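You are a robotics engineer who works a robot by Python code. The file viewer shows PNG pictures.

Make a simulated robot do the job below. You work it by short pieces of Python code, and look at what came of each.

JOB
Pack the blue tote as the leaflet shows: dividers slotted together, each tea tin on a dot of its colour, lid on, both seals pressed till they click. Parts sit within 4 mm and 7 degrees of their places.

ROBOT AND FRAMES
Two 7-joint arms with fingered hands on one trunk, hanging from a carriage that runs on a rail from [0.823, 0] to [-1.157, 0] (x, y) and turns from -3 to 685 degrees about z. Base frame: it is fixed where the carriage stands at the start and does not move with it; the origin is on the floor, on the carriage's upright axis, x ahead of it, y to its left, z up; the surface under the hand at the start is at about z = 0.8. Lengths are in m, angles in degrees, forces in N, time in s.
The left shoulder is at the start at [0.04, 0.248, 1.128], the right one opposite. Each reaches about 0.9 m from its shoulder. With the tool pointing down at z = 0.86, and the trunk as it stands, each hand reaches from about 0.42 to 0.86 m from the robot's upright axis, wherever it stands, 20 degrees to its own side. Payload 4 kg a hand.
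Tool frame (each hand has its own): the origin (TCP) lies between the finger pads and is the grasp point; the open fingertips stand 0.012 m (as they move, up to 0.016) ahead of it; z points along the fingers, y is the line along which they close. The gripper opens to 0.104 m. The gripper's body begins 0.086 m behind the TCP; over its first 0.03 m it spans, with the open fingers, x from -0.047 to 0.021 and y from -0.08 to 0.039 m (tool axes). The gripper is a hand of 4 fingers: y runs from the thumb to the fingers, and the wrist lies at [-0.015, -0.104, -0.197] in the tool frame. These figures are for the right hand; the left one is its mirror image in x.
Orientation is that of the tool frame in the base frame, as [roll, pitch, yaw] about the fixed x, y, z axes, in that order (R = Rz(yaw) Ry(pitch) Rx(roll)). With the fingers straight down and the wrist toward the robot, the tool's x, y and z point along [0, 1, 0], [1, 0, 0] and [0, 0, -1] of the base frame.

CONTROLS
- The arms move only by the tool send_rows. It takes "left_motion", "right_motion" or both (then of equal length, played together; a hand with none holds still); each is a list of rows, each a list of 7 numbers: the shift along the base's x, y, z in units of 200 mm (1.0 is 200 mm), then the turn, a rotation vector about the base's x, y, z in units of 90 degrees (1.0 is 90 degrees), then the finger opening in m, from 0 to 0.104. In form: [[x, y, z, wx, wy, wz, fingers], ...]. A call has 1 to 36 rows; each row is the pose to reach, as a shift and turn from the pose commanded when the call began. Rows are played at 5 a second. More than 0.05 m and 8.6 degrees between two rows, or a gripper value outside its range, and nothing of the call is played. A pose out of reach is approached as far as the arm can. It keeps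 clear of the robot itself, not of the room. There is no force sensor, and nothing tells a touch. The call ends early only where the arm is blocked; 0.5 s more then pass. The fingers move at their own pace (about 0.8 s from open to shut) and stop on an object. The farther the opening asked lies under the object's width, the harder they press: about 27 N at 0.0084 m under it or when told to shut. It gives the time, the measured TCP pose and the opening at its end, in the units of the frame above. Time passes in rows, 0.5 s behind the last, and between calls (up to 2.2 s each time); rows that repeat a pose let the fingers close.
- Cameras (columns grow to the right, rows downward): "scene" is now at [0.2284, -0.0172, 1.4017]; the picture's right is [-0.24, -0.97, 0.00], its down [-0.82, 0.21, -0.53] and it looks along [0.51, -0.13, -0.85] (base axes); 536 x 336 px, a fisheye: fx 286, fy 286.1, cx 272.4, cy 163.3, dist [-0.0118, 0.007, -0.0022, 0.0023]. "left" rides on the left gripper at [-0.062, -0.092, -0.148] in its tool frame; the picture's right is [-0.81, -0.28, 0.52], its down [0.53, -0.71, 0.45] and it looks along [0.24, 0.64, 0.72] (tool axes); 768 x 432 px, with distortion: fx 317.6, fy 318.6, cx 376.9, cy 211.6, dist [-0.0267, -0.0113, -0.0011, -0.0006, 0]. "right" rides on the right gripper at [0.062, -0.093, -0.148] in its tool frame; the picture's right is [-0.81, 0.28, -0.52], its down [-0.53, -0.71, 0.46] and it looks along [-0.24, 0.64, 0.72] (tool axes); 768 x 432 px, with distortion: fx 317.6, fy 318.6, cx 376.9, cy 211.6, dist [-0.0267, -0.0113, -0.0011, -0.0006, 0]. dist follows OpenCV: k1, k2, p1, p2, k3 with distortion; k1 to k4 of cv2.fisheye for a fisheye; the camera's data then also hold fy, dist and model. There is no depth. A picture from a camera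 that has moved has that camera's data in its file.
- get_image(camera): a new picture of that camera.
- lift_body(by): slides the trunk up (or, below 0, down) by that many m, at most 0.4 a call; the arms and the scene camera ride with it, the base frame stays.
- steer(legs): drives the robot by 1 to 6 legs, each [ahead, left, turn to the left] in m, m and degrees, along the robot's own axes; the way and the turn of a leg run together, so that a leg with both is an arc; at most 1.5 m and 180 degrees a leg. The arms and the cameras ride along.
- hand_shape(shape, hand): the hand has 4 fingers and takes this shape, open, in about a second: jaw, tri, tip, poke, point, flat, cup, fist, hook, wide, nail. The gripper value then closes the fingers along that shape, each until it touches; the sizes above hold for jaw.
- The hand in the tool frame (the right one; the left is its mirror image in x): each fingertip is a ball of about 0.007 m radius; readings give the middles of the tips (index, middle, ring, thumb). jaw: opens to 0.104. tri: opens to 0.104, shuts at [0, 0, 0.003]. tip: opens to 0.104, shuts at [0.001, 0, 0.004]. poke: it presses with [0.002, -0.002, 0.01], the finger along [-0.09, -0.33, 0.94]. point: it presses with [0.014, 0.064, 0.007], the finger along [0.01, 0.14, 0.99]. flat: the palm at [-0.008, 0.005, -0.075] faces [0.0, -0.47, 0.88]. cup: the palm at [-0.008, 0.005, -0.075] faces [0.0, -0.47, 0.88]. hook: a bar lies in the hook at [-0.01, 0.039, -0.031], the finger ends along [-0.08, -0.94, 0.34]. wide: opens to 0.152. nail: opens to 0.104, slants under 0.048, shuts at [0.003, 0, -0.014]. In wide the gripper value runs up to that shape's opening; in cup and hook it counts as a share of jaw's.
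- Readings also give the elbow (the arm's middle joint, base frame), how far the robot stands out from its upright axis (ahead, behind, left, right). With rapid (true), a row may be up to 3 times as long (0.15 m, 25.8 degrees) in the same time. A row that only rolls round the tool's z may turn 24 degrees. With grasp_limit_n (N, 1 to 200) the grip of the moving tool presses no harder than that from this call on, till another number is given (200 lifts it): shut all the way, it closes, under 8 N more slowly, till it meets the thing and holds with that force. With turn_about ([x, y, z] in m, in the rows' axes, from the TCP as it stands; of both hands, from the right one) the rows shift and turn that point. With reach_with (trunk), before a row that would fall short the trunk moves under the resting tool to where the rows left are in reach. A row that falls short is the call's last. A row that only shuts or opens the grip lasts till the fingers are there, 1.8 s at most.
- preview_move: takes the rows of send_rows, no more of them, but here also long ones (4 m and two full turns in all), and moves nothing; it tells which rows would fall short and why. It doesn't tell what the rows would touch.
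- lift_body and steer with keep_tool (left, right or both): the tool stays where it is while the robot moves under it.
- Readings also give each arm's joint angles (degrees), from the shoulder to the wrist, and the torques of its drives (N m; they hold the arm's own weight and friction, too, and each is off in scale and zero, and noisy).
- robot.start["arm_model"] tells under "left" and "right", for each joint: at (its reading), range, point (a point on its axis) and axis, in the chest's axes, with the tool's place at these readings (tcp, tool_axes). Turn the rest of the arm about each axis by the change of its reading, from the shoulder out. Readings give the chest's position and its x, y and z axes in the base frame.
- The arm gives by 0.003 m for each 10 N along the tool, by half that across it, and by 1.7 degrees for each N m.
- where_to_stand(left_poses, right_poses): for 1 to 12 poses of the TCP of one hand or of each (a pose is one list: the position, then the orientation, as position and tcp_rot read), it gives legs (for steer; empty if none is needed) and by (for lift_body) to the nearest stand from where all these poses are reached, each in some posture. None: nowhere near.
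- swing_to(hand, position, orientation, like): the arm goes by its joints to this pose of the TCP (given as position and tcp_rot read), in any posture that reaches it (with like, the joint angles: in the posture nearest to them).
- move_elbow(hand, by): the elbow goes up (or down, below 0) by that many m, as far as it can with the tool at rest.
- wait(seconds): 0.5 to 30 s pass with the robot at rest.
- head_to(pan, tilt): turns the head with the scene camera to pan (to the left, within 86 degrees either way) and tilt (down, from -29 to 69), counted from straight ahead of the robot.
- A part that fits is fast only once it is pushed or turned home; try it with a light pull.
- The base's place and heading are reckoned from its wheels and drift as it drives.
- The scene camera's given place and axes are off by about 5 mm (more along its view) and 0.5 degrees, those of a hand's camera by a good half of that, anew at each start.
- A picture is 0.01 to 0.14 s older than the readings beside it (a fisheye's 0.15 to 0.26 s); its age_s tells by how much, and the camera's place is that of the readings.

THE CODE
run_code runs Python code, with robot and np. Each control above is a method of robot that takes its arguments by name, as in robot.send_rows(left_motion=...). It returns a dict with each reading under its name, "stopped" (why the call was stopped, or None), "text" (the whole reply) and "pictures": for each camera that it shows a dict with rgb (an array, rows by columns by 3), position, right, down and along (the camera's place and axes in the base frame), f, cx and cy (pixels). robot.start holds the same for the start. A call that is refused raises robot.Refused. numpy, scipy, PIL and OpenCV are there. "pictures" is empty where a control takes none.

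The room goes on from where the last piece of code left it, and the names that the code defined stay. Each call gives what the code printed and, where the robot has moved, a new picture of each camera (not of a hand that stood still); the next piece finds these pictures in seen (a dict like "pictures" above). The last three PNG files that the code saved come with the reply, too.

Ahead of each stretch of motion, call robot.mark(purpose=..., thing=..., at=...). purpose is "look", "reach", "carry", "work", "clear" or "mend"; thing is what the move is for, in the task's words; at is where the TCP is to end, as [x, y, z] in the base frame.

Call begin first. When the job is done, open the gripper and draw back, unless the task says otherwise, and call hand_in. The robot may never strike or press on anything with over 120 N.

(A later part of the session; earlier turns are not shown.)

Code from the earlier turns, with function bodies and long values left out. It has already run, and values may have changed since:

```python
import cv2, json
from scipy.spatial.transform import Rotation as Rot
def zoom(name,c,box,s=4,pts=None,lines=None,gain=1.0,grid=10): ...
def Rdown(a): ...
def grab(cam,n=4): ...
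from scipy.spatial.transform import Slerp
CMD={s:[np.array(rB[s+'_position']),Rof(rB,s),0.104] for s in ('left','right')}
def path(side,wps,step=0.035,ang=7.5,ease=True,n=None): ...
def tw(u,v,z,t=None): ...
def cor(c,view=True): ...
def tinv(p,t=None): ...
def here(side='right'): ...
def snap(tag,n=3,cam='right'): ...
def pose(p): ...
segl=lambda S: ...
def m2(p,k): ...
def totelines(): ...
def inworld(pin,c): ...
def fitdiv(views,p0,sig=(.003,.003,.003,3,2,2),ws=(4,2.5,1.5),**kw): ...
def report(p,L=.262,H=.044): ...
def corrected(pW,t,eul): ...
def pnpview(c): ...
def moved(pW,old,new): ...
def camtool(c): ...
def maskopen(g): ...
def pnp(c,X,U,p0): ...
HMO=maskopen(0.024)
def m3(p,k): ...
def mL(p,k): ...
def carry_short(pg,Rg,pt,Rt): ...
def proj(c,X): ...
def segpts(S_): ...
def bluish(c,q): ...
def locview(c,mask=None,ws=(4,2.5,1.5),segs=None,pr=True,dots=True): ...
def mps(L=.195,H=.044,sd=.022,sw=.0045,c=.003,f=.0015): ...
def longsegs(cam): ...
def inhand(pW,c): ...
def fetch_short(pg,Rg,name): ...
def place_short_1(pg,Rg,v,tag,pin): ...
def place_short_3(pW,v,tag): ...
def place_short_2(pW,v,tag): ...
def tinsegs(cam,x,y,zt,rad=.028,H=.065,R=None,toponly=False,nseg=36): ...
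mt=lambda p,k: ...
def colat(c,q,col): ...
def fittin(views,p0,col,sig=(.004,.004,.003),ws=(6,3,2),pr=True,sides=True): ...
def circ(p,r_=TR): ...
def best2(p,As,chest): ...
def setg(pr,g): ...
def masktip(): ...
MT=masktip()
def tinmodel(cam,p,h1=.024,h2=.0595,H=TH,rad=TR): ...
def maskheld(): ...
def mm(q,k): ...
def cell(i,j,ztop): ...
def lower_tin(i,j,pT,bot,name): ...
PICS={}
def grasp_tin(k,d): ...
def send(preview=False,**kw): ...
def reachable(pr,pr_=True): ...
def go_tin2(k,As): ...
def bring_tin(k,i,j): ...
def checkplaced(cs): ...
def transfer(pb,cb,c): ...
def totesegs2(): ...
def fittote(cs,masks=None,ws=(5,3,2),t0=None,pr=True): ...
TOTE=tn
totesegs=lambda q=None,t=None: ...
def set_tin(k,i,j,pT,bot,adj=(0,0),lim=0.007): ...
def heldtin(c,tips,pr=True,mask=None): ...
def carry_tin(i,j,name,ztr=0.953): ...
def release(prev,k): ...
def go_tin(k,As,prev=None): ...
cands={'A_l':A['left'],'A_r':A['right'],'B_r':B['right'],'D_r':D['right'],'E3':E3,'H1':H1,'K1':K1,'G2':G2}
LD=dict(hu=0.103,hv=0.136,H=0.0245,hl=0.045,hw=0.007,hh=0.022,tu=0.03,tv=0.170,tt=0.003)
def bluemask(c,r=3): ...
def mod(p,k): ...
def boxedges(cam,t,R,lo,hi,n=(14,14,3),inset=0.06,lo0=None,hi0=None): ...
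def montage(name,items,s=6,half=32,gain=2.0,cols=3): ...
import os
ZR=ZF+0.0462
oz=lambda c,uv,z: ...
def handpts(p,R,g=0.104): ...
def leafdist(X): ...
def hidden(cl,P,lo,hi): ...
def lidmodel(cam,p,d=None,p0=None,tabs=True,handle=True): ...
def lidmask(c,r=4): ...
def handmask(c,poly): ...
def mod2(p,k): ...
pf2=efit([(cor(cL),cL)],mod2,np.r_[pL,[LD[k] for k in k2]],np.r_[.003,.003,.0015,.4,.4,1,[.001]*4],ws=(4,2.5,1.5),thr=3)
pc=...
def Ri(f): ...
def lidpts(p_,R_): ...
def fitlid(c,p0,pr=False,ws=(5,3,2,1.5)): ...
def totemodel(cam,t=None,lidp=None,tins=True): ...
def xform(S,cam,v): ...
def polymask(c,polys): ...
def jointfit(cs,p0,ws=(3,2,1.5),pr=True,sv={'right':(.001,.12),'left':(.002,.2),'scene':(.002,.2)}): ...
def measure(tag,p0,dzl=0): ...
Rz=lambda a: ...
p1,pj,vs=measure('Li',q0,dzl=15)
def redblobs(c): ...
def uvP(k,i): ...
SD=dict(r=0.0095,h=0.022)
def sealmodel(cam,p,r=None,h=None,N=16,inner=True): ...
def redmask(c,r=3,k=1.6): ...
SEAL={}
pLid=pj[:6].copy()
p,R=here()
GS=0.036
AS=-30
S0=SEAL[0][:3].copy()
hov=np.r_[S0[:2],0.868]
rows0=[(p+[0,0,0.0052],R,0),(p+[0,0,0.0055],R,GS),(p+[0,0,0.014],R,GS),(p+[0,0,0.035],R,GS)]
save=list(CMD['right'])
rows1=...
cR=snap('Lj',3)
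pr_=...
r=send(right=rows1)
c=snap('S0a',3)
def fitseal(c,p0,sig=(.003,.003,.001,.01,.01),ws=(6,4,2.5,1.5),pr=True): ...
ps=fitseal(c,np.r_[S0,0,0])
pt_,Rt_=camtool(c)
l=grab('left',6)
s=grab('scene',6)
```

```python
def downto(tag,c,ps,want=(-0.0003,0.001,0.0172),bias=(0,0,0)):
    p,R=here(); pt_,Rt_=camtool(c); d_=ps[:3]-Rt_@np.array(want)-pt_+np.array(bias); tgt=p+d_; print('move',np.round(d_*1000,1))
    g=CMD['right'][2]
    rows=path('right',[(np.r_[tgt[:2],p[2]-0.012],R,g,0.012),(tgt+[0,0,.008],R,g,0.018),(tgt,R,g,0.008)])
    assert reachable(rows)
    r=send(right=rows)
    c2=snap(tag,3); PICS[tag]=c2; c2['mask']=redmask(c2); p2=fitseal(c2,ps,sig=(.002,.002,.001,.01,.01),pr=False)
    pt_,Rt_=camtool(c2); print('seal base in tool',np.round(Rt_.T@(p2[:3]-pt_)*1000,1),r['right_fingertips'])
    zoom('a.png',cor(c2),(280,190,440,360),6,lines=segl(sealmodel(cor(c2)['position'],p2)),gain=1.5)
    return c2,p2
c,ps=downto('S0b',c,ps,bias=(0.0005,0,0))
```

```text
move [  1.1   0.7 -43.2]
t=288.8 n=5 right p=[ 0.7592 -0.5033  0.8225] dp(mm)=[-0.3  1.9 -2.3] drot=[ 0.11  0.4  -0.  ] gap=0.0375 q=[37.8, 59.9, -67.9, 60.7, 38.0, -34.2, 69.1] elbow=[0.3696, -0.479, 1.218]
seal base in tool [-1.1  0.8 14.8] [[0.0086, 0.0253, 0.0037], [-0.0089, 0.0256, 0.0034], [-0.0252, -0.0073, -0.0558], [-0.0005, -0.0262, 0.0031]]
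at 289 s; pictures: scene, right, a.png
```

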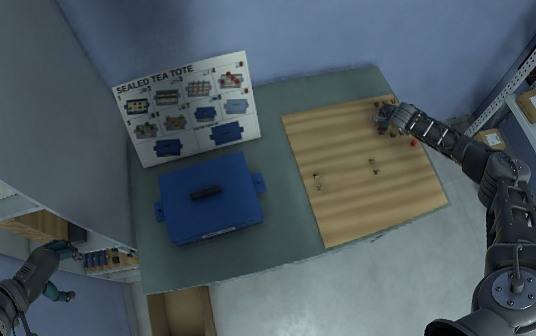

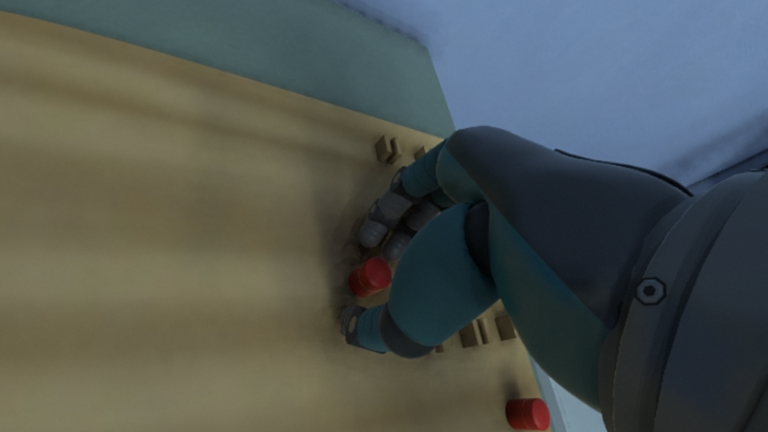

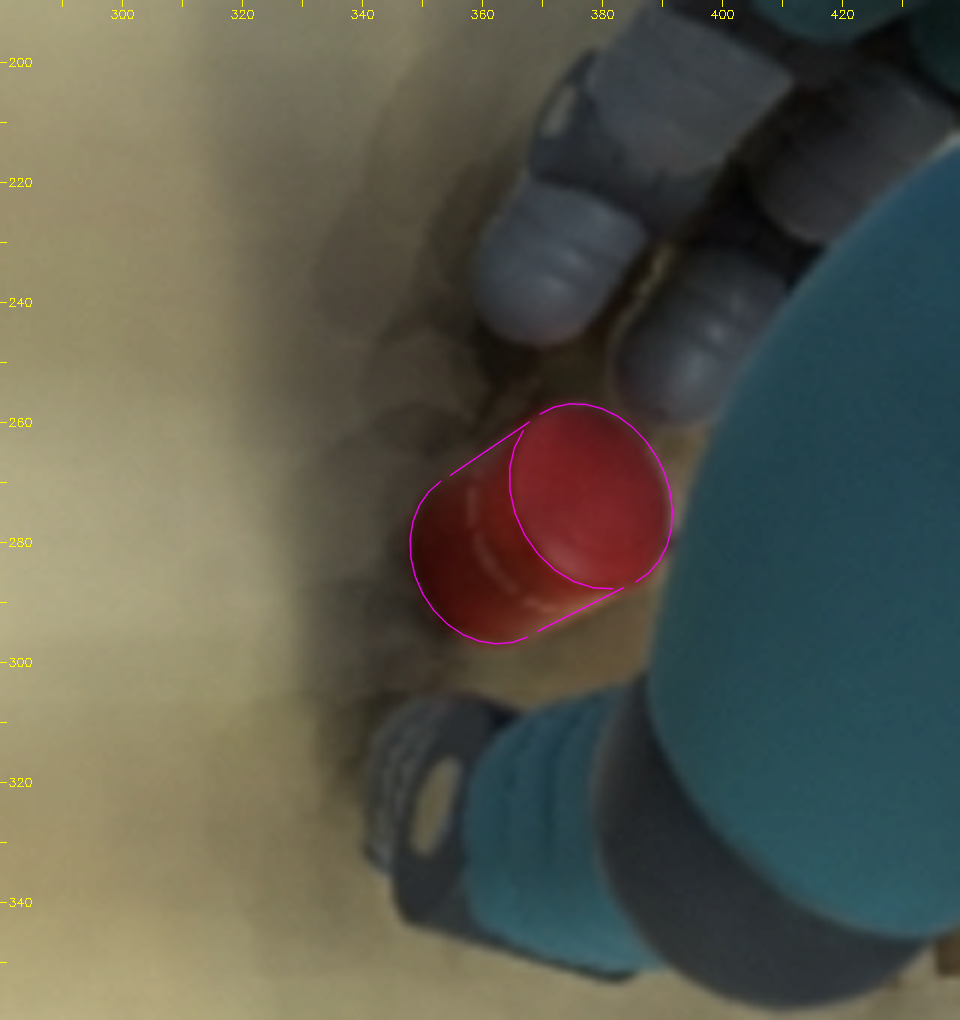

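```python
p,R=here(); p=p+[0,0,0.0018]-R[:,0]*0.0005
r=send(right=[(p,R,0.028),(p,R,0.0)],grasp_limit_n=15); print(r['right_fingertips'])
c=snap('S0c',2); c['mask']=redmask(c)
zoom('a.png',cor(c),(280,190,440,360),6,gain=1.5)
```

```text
t=290.4 n=2 right p=[ 0.7592 -0.5058  0.826 ] dp(mm)=[-0.  -0.1 -0.6] drot=[ 0.11  0.4  -0.  ] gap=0.0124 q=[38.0, 60.1, -67.8, 60.8, 38.4, -34.3, 68.7] elbow=[0.3706, -0.4768, 1.2202]
[[0.009, 0.009, 0.0047], [-0.0087, 0.0113, 0.0033], [-0.0252, -0.0073, -0.0558], [0.0003, -0.019, 0.0023]]
at 290 s; pictures: scene, right, a.png
```

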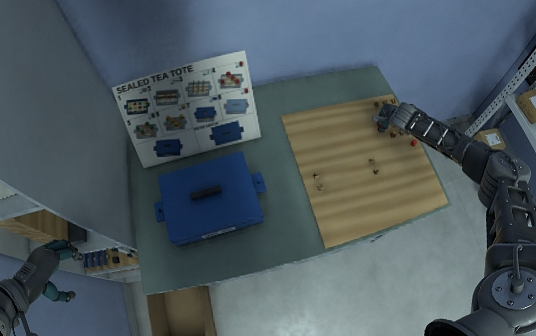

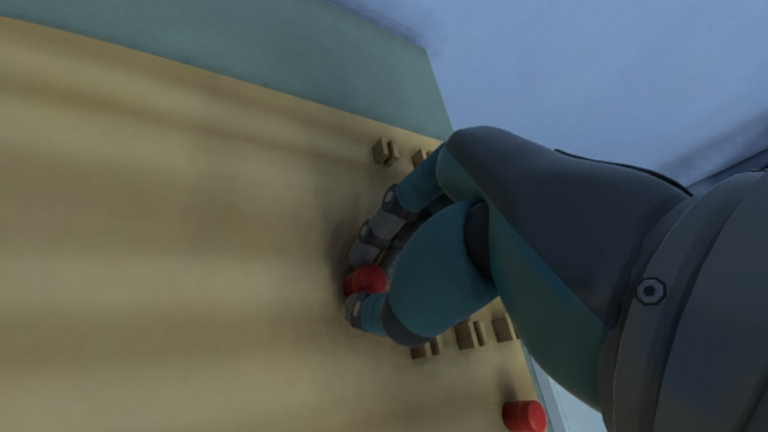

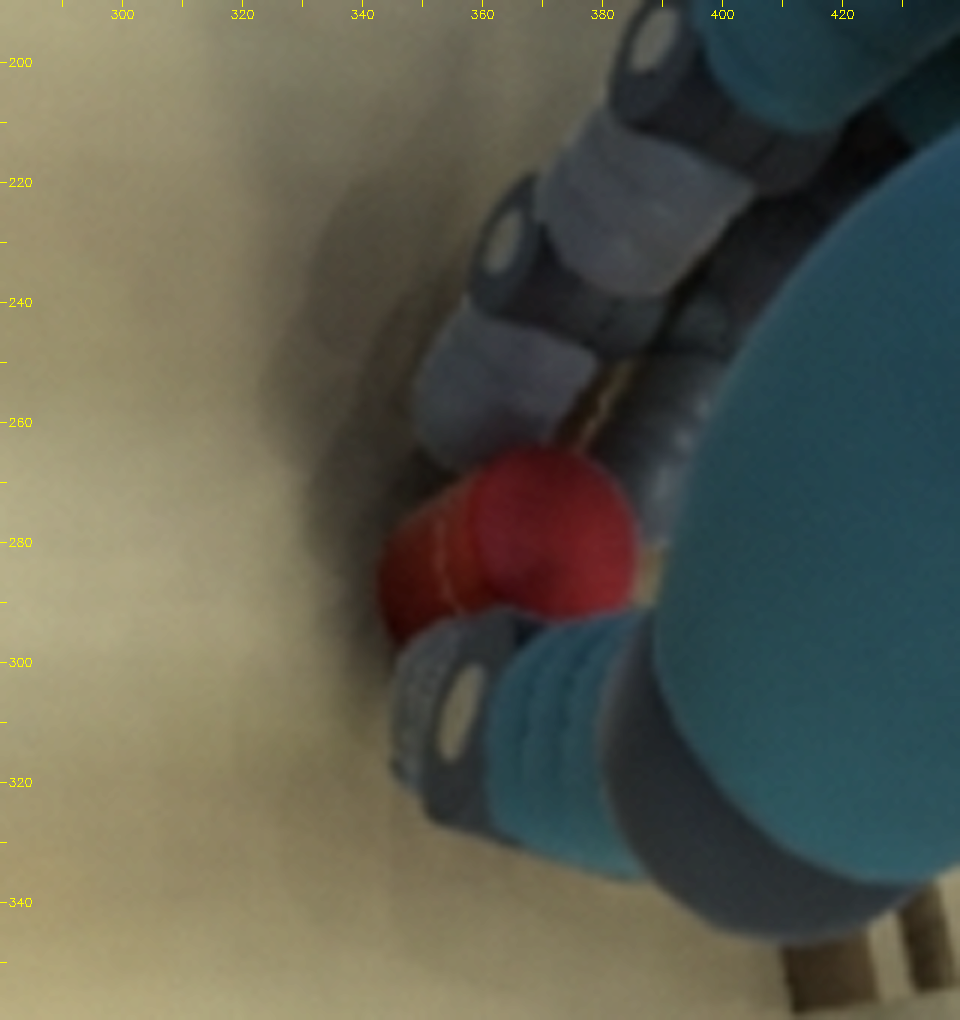

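```python
THUMB=[(343,330),(343,301),(349,293),(356,290),(364,288.5),(372,290.5),(386,288.5),(387,270),(392,250),(440,200),(440,360)]
def sealmask(c,thumb=None): return redmask(c)|handmask(c,np.round(THUMB if thumb is None else thumb))
c['mask']=sealmask(c)
q0=ps.copy(); q0[:3]-=R[:,1]*0.003
pg=fitseal(c,q0,sig=(.003,.003,.0008,5,5),ws=(5,3,2,1.5))
def sealtool(p,c):
    pt_,Rt_=camtool(c); ax=Rot.from_euler('xy',p[3:5],degrees=True).apply([0,0,1]); return Rt_.T@(p[:3]-pt_),Rt_.T@ax
bT,aT=sealtool(pg,c); print(np.round(bT*1000,1),np.round(np.degrees(aT[:2]),1))
zoom('a.png',cor(c),(320,240,410,320),10,lines=segl(sealmodel(cor(c)['position'],pg)),gain=1.8)
PINH=0.0155
def pinpos(s,z=None): return tw(0.0004,s*0.1543,ZR+PINH if z is None else z)
def handforseal(bT,aT,P,a,lev=1.0):
    R0=Rdown(a); ax=R0@aT; rv=np.cross(ax,[0,0,1]); R1=Rot.from_rotvec(rv*lev).as_matrix()@R0
    return P-R1@bT,R1
ph,Rh=handforseal(bT,aT,pinpos(1)+[0,0,0.016],15)
print(ph)
p,R=here()
def Ri(f): return Slerp([0,1],Rot.from_matrix([R,Rh]))(f).as_matrix()
rows=path('right',[(p+[0,0,0.012],R,0,0.012),(p+[-0.005,0.02,0.05],Ri(.03),0),([0.70,-0.25,0.935],Ri(.4),0),([0.655,0.05,0.95],Ri(.85),0),([0.642,0.22,0.935],Rh,0),(ph+[0,-0.004,0.012],Rh,0,0.025),(ph,Rh,0,0.012)],step=0.043)
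print(len(rows),reachable(rows+[(ph-[0,0,0.045],Rh,0)]))
print([round(float(leafdist(handpts(a,b))),3) for a,b,g in rows]); print(np.round([a for a,b,g in rows],3))
```

```text
fit n [34] of [56] med res px 0.19 
 p [ 0.7584 -0.5046  0.8083  1.2911 -1.0845] 
 sd [0.0003 0.0004 0.0007 0.6406 0.8604]
[-0.1 -2.3 18.3] [-1.8 -0.6]
[0.643  0.2735 0.9008]
24 True
[0.335, 0.335, 0.322, 0.306, 0.29, 0.276, 0.241, 0.2, 0.166, 0.137, 0.119, 0.116, 0.123, 0.128, 0.131, 0.134, 0.137, 0.139, 0.14, 0.138, 0.135, 0.131, 0.127, 0.125]
[[ 0.759 -0.506  0.831]
 [ 0.758 -0.499  0.857]
 [ 0.751 -0.474  0.884]
 [ 0.743 -0.442  0.899]
 [ 0.734 -0.404  0.911]
 [ 0.724 -0.361  0.92 ]
 [ 0.714 -0.317  0.927]
 [ 0.705 -0.274  0.933]
 [ 0.697 -0.234  0.936]
 [ 0.69  -0.194  0.94 ]
 [ 0.683 -0.153  0.943]
 [ 0.676 -0.112  0.945]
 [ 0.67  -0.072  0.947]
 [ 0.664 -0.031  0.949]
 [ 0.659  0.01   0.95 ]
 [ 0.655  0.051  0.95 ]
 [ 0.651  0.095  0.949]
 [ 0.647  0.14   0.946]
 [ 0.643  0.182  0.941]
 [ 0.642  0.216  0.936]
 [ 0.642  0.244  0.928]
 [ 0.643  0.265  0.917]
 [ 0.643  0.272  0.906]
 [ 0.643  0.273  0.901]]
at 290 s; pictures: scene, a.png
```

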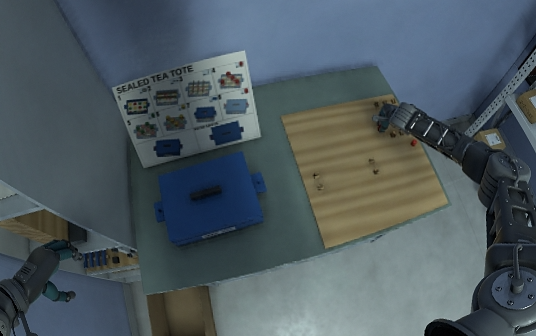

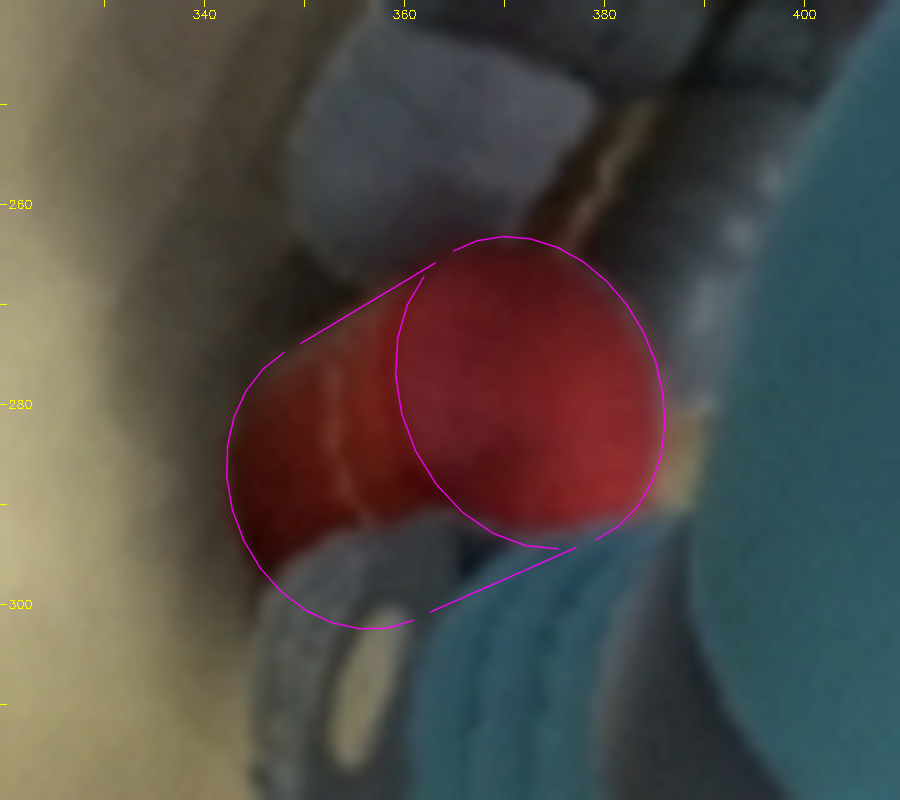

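```python
ph,Rh=handforseal(bT,aT,pinpos(1)+[0,0,0.016],15,lev=0.5)
rows=path('right',[(p+[0,0,0.012],R,0,0.012),(p+[-0.005,0.02,0.05],Ri(.03),0),([0.70,-0.25,0.935],Ri(.4),0),([0.655,0.05,0.95],Ri(.85),0),([0.642,0.22,0.935],Rh,0),(ph+[0,-0.004,0.012],Rh,0,0.025),(ph,Rh,0,0.012)],step=0.043)
assert reachable(rows)
robot.mark(purpose='carry',thing='seal',at=list(ph-[0,0,0.028]))
r=send(right=rows); print(r['right_fingertips'])
c=snap('S0d',4); PICS['S0d']=c
pt_,Rt_=camtool(c); ax=Rt_@aT
def sealworld(c,bT,aT):
    pt_,Rt_=camtool(c); ax=Rt_@aT; return np.r_[pt_+Rt_@bT,-np.degrees(np.arcsin(ax[1])),np.degrees(np.arctan2(ax[0],ax[2]))]
q0=sealworld(c,bT,aT)
def pinlines(s,P=None):
    P=pinpos(s) if P is None else P; an=np.radians(np.arange(0,361,20)); ring=lambda r,z:[P+[r*np.cos(a),r*np.sin(a),z] for a in an]
    return [ring(0.002,0),ring(0.005,-PINH+0.003)]
zoom('a.png',cor(c),(260,200,440,380),6,lines=segl(sealmodel(cor(c)['position'],q0))+pinlines(1)+segl(lidmodel(cor(c)['position'],pLid)),gain=2.2)
l=grab('left',6); l['tag']='S0dl'; PICS['S0dl']=l
zoom('b.png',cor(l),(390,140,500,240),10,gain=1.4)
```

```text
t=295.6 n=24 right p=[0.6426 0.2734 0.9007] dp(mm)=[-0.4  0.2 -0.1] drot=[-0.24  0.05  0.2 ] gap=0.0116 q=[56.6, -14.2, -87.3, 48.6, 21.9, -63.1, 72.8] elbow=[0.4345, -0.0877, 1.1918]
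[[0.0097, 0.0092, 0.0028], [-0.0104, 0.0091, 0.0029], [-0.0253, -0.0028, -0.0659], [0.0005, -0.0148, 0.0021]]
at 296 s; pictures: scene, right, a.png, b.png
```

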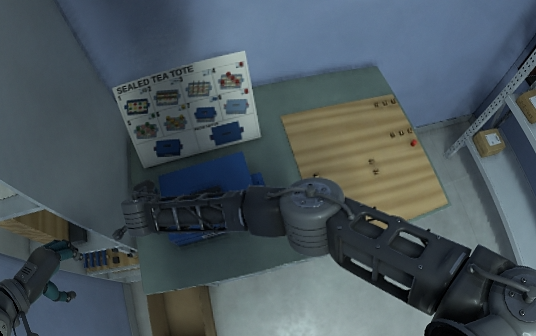

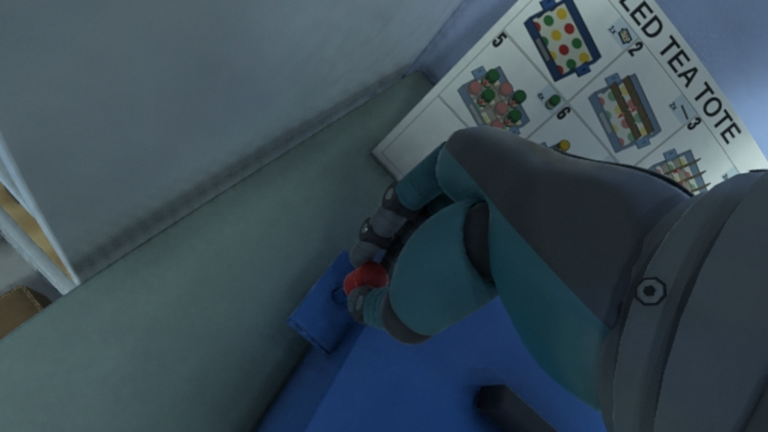

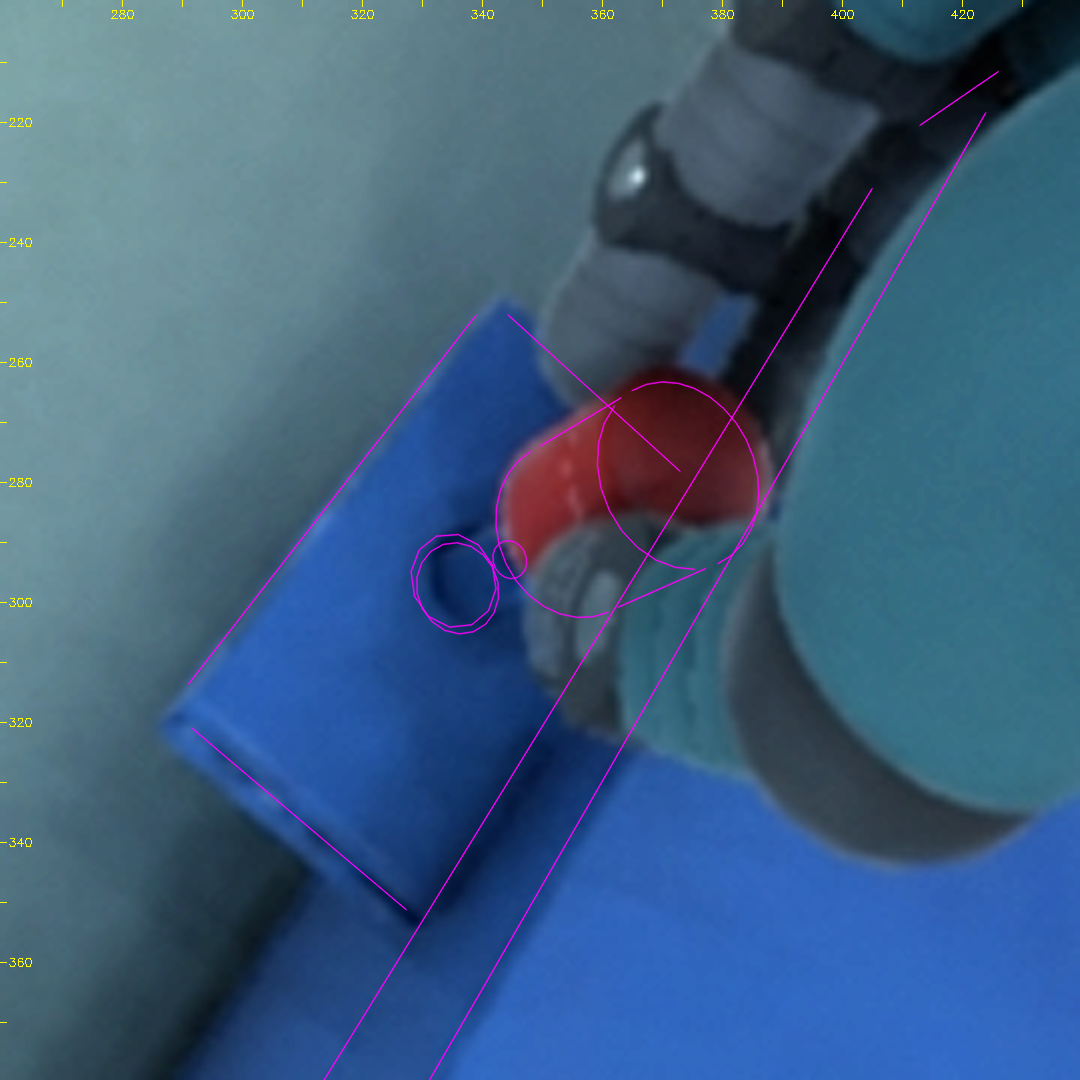

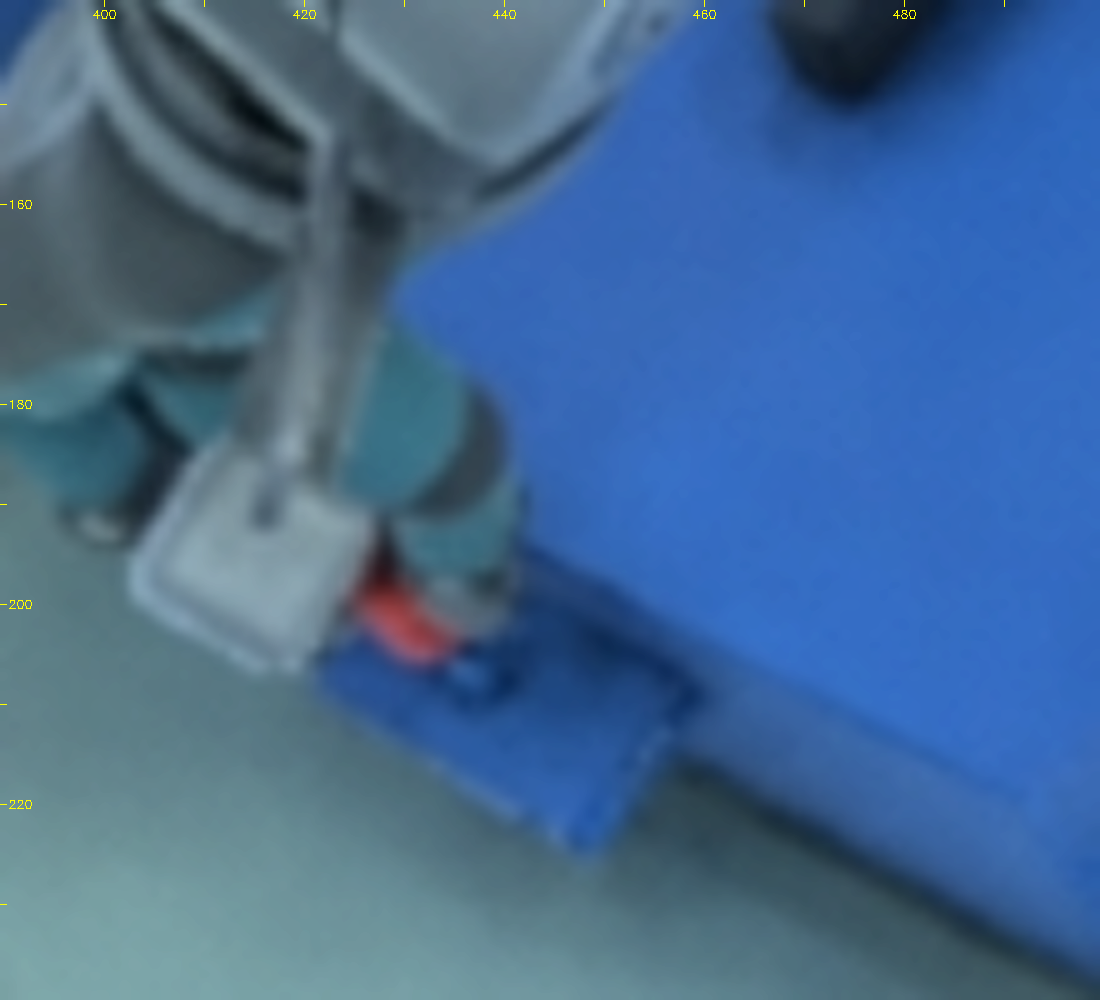

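```python
tags=['La','Lc','Le','Lf','Lg']
V=[];P0=[]
for tg in tags:
    cc=PICS[tg]; p0={'La':pf2[:6],'Lc':pc}.get(tg)
    if p0 is None: p0=fitlid(cc,inworld(np.array([-0.0026,0.0014,-0.041,1.25,0.9,2.5]),cc))
    V.append((cor(cc),cc)); P0.append(np.array(p0))
ks=['tt','tu','tv','hp','hr']
def m3(p,k):
    d=dict(LD); d.update(zip(ks,p[:5])); return lidmodel(V[k][0]['position'],p[5+6*k:11+6*k],d,P0[k])
pp=efitq(V,m3,np.r_[[LD[k] for k in ks],np.concatenate(P0)],np.r_[.002,.001,.001,.001,.001,np.tile([.001,.001,.001,.4,.4,.5],len(V))],ws=(3,2,1.5),thr=3,pr=False)
print(dict(zip(ks,np.round(pp[:5],4)))); print(np.round((pp[5:].reshape(-1,6)-np.array(P0))*[1000,1000,1000,1,1,1],2))
zoom('a.png',V[3][0],(0,100,160,235),8,lines=segl(m3(pp,3)),gain=2.6)
zoom('b.png',cor(c),(310,240,410,330),12,gain=2.6)
```

```text
{'tt': np.float64(0.0034), 'tu': np.float64(0.0306), 'tv': np.float64(0.1703), 'hp': np.float64(0.1544), 'hr': np.float64(0.0049)}
[[ 0.06 -0.02 -0.13  0.    0.    0.05]
 [ 0.07 -0.02 -0.1  -0.03 -0.05  0.04]
 [ 0.07  0.   -0.08  0.   -0.01  0.06]
 [ 0.11  0.04 -0.14 -0.01 -0.02  0.04]
 [ 0.04  0.05 -0.12 -0.02 -0.03  0.02]]
at 296 s; pictures: a.png, b.png
```

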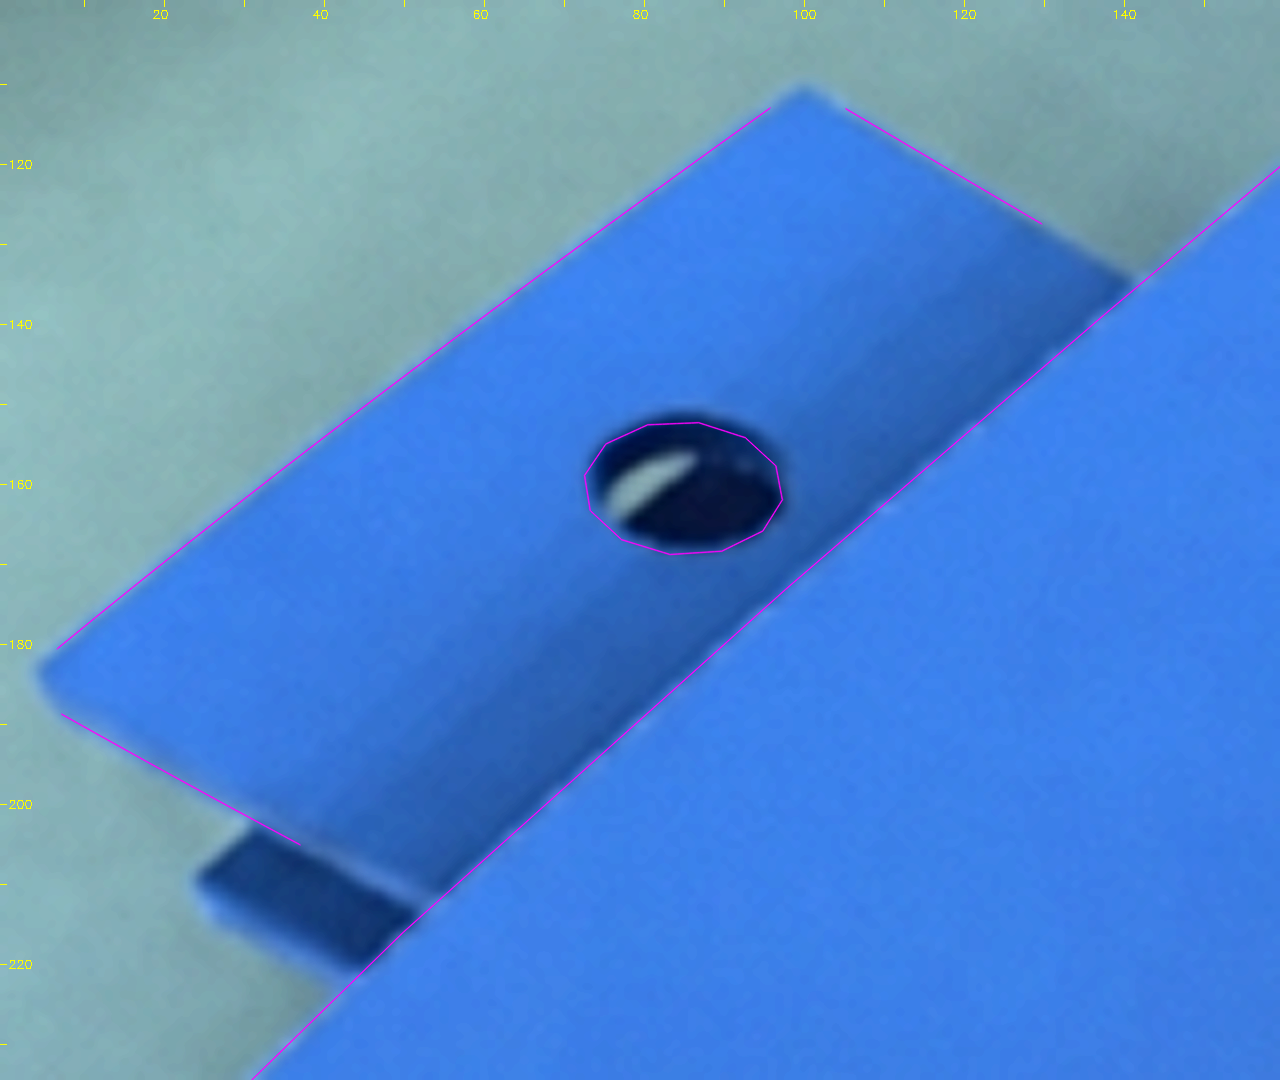

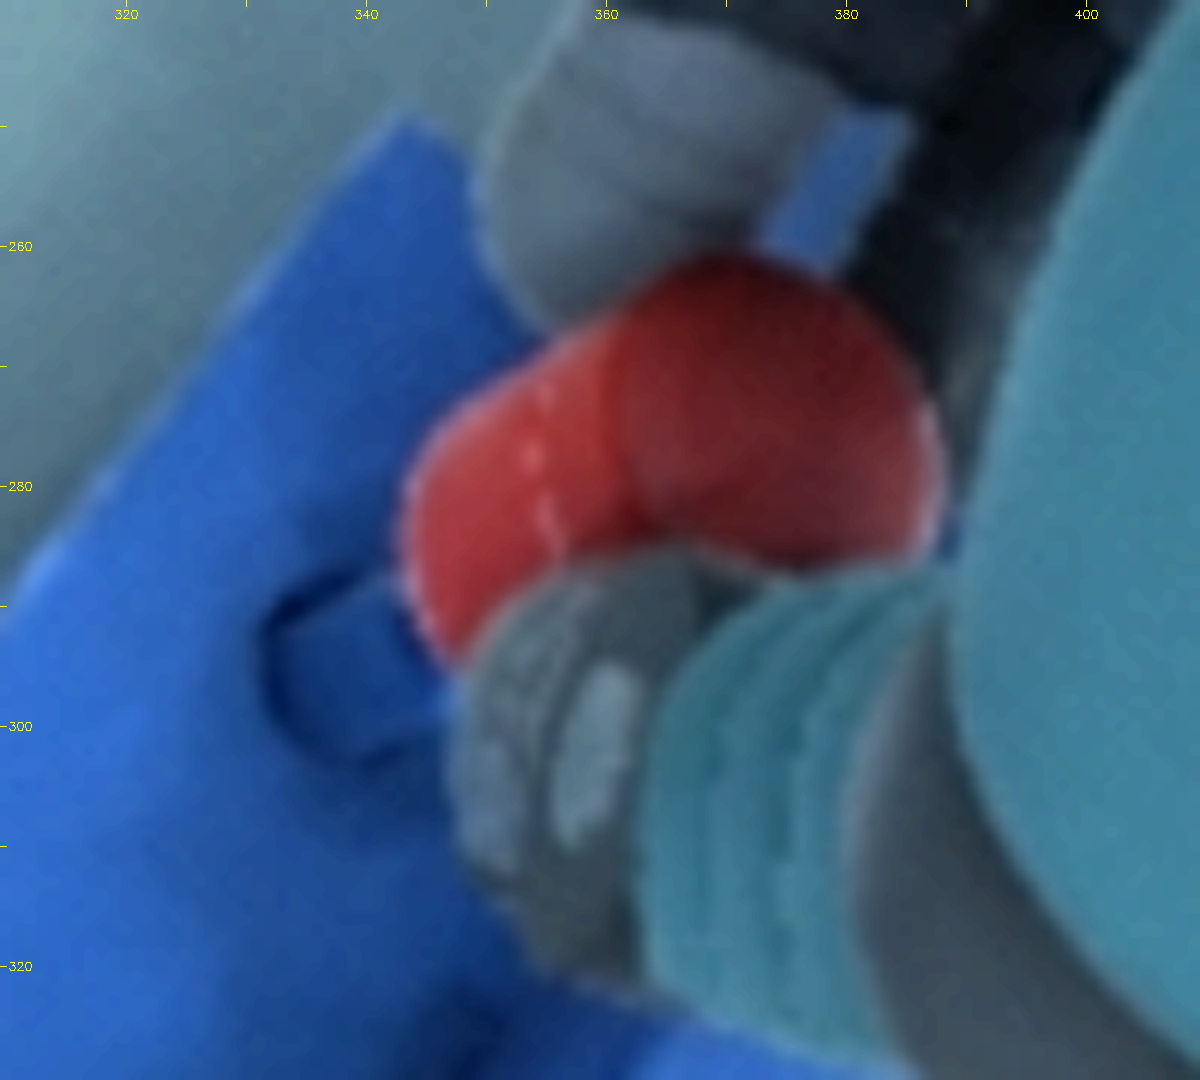

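```python
LD.update(tt=0.0038,tu=0.0303,tv=0.1703,hp=0.1544,hr=0.0049)
THUMB2=[(344,330),(344,297),(350,289),(356,284),(365,282),(374,285),(386,284),(388.5,282),(389,270),(392,250),(440,200),(440,360)]
HANDS=[(346,245),(360,212),(385,180),(450,120),(768,100),(768,432),(600,432),(505,312),(440,345),(410,350),(378,335),(350,326),(343,300),(339,280),(350,268)]
def viewfit(c,s,p_seal,thumb=None,holepx=None,pr=True):
    cs_=dict(c); cs_['mask']=sealmask(c,THUMB2 if thumb is None else thumb)
    pS=fitseal(cs_,p_seal,sig=(.002,.002,.0012,5,5),ws=(4,3,2,1.5),pr=False)
    cl_=dict(c); cl_['mask']=lidmask(c)|handmask(c,HANDS)
    pl=efitq([(cor(c),cl_)],lambda q,k:lidmodel(cor(c)['position'],q,None,pLid),pLid,[.002,.002,.0012,.2,.2,.4],ws=(4,3,2,1.5),thr=2.5,pr=pr)
    t,R_=pose(pl); hole=t+R_@[0,s*LD['hp'],LD['tt']]
    b,a=sealtool(pS,c); print('seal in tool',np.round(b*1000,1),np.round(np.degrees(a[:2]),1),'tilt',np.round(pS[3:5],1))
    print('lid rel',np.round(tinv(pl[:3])*1000-[0,0,ZR*1000],1),'hole',np.round(hole,4),'seal-hole mm',np.round((pS[:3]-hole)*1000,1))
    if holepx is not None: h2=oz(cor(c),holepx,hole[2]); print('pin foot by pixel',np.round(h2,4),np.round((pS[:3]-h2)*1000,1))
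    zoom('a.png',cor(c),(270,220,430,380),7,lines=segl(sealmodel(cor(c)['position'],pS))+segl(lidmodel(cor(c)['position'],pl)),gain=2.4)
    return pS,pl,hole
pS,pl,hole=viewfit(c,1,q0,holepx=(338.2,295.4))
pt_,Rt_=camtool(c); cam=cor(c)['position']; mid=pS[:3]+[0,0,0.013]; d_=(mid-cam)/np.linalg.norm(mid-cam)
for s_ in(-2,-1,0,1,2): print(s_,np.round(Rt_.T@(mid+d_*s_*1e-3-pt_)*1000,1))
```

```text
fit n [55] of [281] med res px 0.27 
 p [0.6497 0.1184 0.8514 0.1359 0.0768 3.1016] 
 sd [0.0003 0.0002 0.0003 0.1272 0.1941 0.0891]
seal in tool [ 0.2 -1.5 17.6] [-0.8  0.5] tilt [-0.6  0.8]
lid rel [1.4 0.3 0.3] hole [0.6413 0.2726 0.8555] seal-hole mm [-1.   0.2 27.2]
pin foot by pixel [0.6423 0.2721 0.8555] [-2.   0.7 27.2]
-2 [ 0.6 -2.6  3. ]
-1 [ 0.3 -2.1  3.8]
0 [-0.1 -1.6  4.6]
1 [-0.4 -1.2  5.4]
2 [-0.7 -0.7  6.3]
at 296 s; pictures: a.png
```

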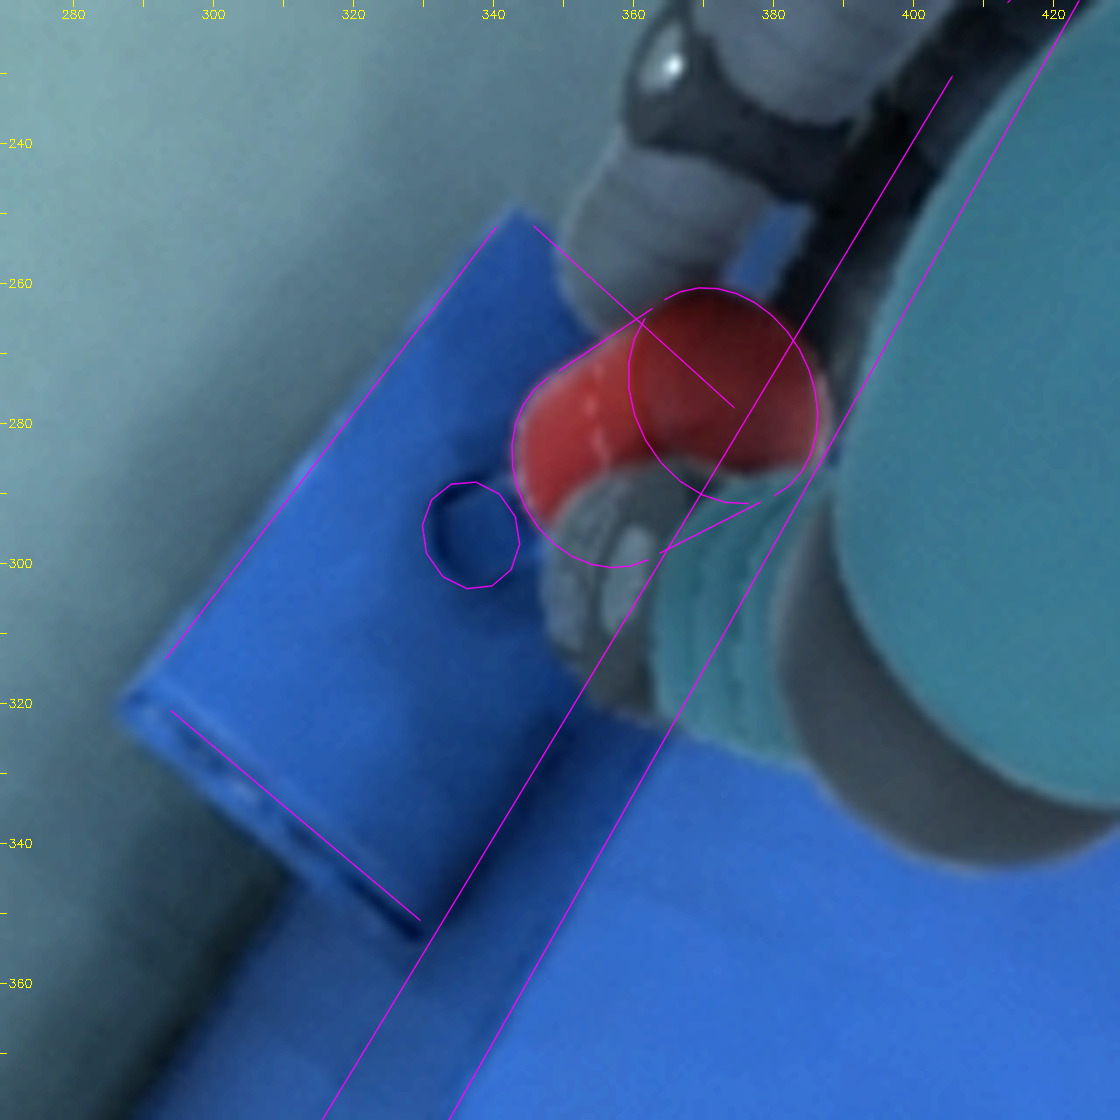

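```python
bT,aT=sealtool(pS,c)
p,R=here(); d_=np.array([0.0012,-0.0004,-0.0135])
r=send(right=[(p+d_*[.7,.7,.3],R,0),(p+d_*[1,1,.75],R,0),(p+d_,R,0)]); print(r['right_fingertips'])
c=snap('S0e',4); PICS['S0e']=c
pS,pl,hole=viewfit(c,1,sealworld(c,bT,aT))
l=grab('left',6); l['tag']='S0el'; PICS['S0el']=l
zoom('b.png',cor(l),(400,160,480,235),12,gain=1.4)
```

```text
t=296.6 n=3 right p=[0.6447 0.2733 0.887 ] dp(mm)=[ 0.5  0.5 -0.3] drot=[-0.24  0.05  0.2 ] gap=0.0121 q=[55.7, -15.3, -87.5, 45.3, 21.4, -60.8, 72.6] elbow=[0.429, -0.0775, 1.1899]
[[0.0097, 0.0092, 0.0028], [-0.0104, 0.0091, 0.0029], [-0.0253, -0.0028, -0.0659], [0.0005, -0.0148, 0.0021]]
fit n [49] of [281] med res px 0.3 
 p [0.65   0.1182 0.8523 0.0087 0.1059 3.2249] 
 sd [0.0003 0.0002 0.0003 0.129  0.1941 0.0935]
seal in tool [ 0.4 -1.9 17. ] [-0.7  0.2] tilt [-0.6  0.6]
lid rel [1.6 0.  1.2] hole [0.6413 0.2723 0.8561] seal-hole mm [ 0.7  0.4 15.3]
at 297 s; pictures: scene, right, a.png, b.png
```

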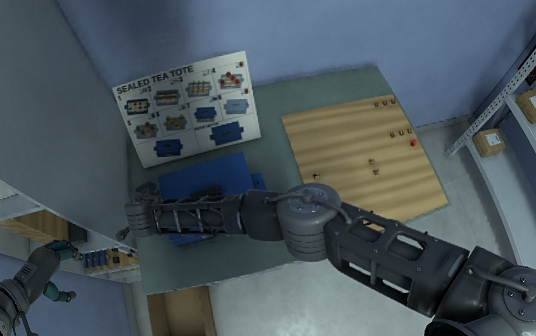

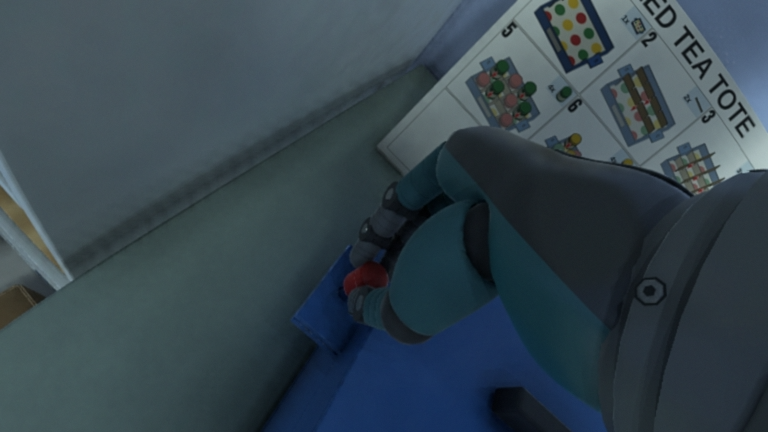

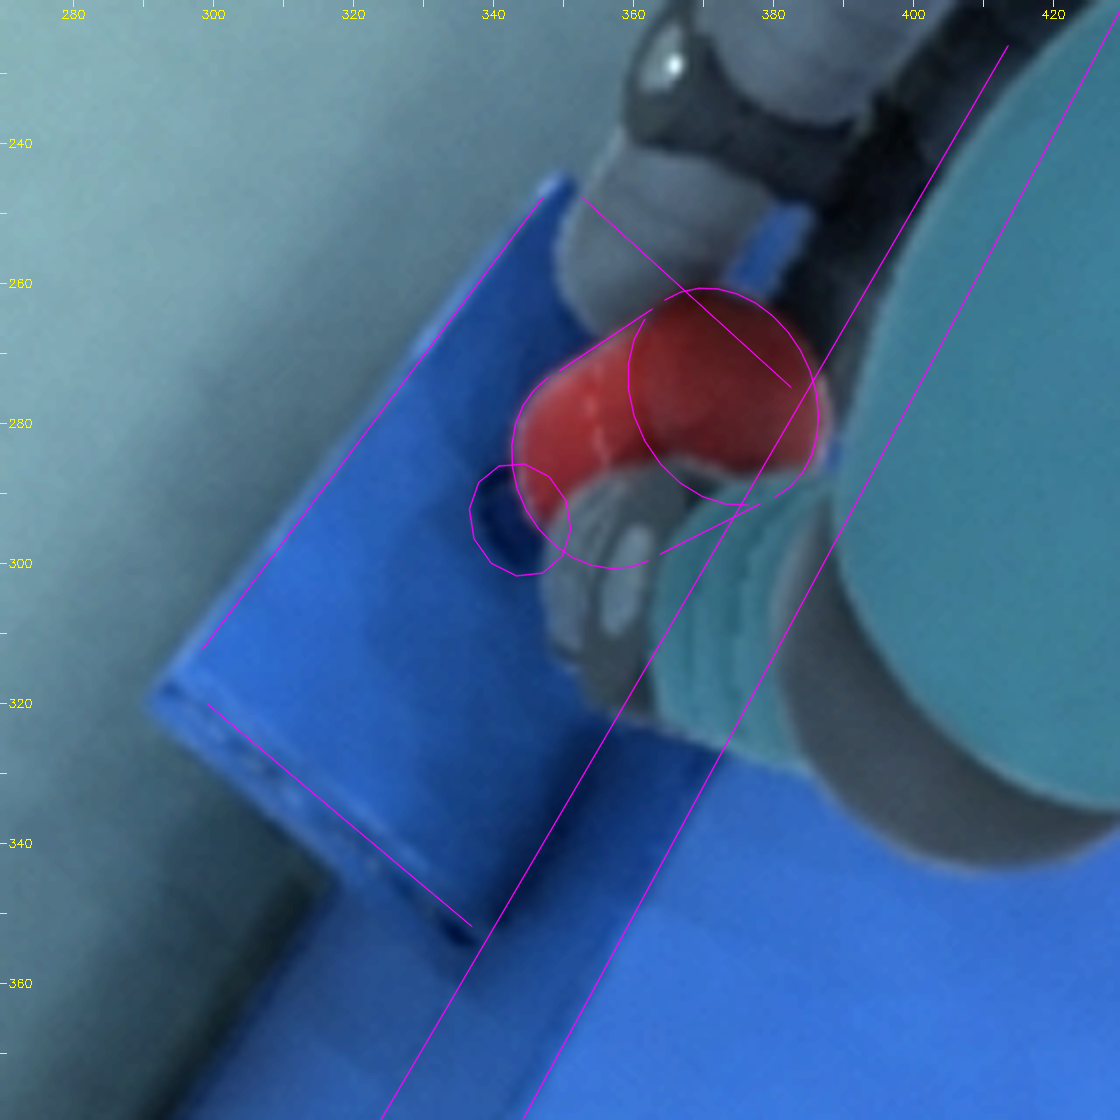

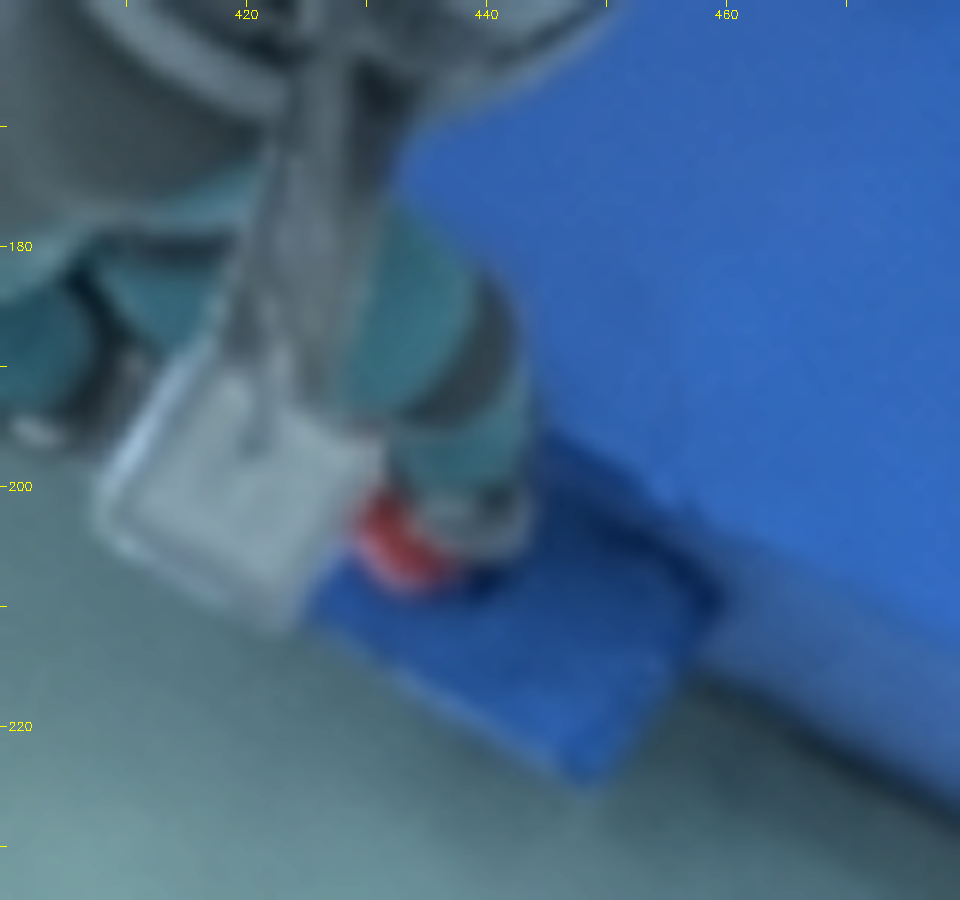

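```python
p,R=here(); d_=np.array([-0.0002,-0.0003,0])
robot.mark(purpose='carry',thing='seal',at=list(p-[0,0,0.014]))
r=send(right=[(p+d_+[0,0,-z],R,0) for z in (0.003,0.0065,0.010,0.013)]); print(r['right_fingertips'],r['right_joint torques'])
c=snap('S0f',4); PICS['S0f']=c
pS,pl,hole=viewfit(c,1,sealworld(c,bT,aT))
l=grab('left',6); l['tag']='S0fl'; PICS['S0fl']=l
zoom('b.png',cor(l),(400,160,480,235),12,gain=1.4)
```

```text
t=297.9 n=4 right p=[0.6433 0.2736 0.876 ] dp(mm)=[-0.7  1.1  1.7] drot=[-0.17  0.18  0.09] gap=0.0123 q=[54.7, -16.4, -87.7, 42.6, 20.7, -59.0, 72.6] elbow=[0.4239, -0.076, 1.1884]
[[0.0087, 0.0079, 0.0031], [-0.0104, 0.0091, 0.0029], [-0.0253, -0.0028, -0.0659], [-0.0001, -0.0154, 0.0012]] [16.71, -3.79, 5.43, 2.05, -0.62, 0.16, 0.06]
fit n [39] of [281] med res px 0.2 
 p [ 0.6506  0.1185  0.8516 -0.0304  0.122   3.3097] 
 sd [0.0003 0.0002 0.0003 0.1239 0.1938 0.0883]
seal in tool [-0.  -1.5 17.4] [-2.1  1.3] tilt [0.7 2.1]
lid rel [2.3 0.3 0.6] hole [0.6417 0.2726 0.8553] seal-hole mm [0.3 0.3 3.4]
at 298 s; pictures: scene, right, a.png, b.png
```

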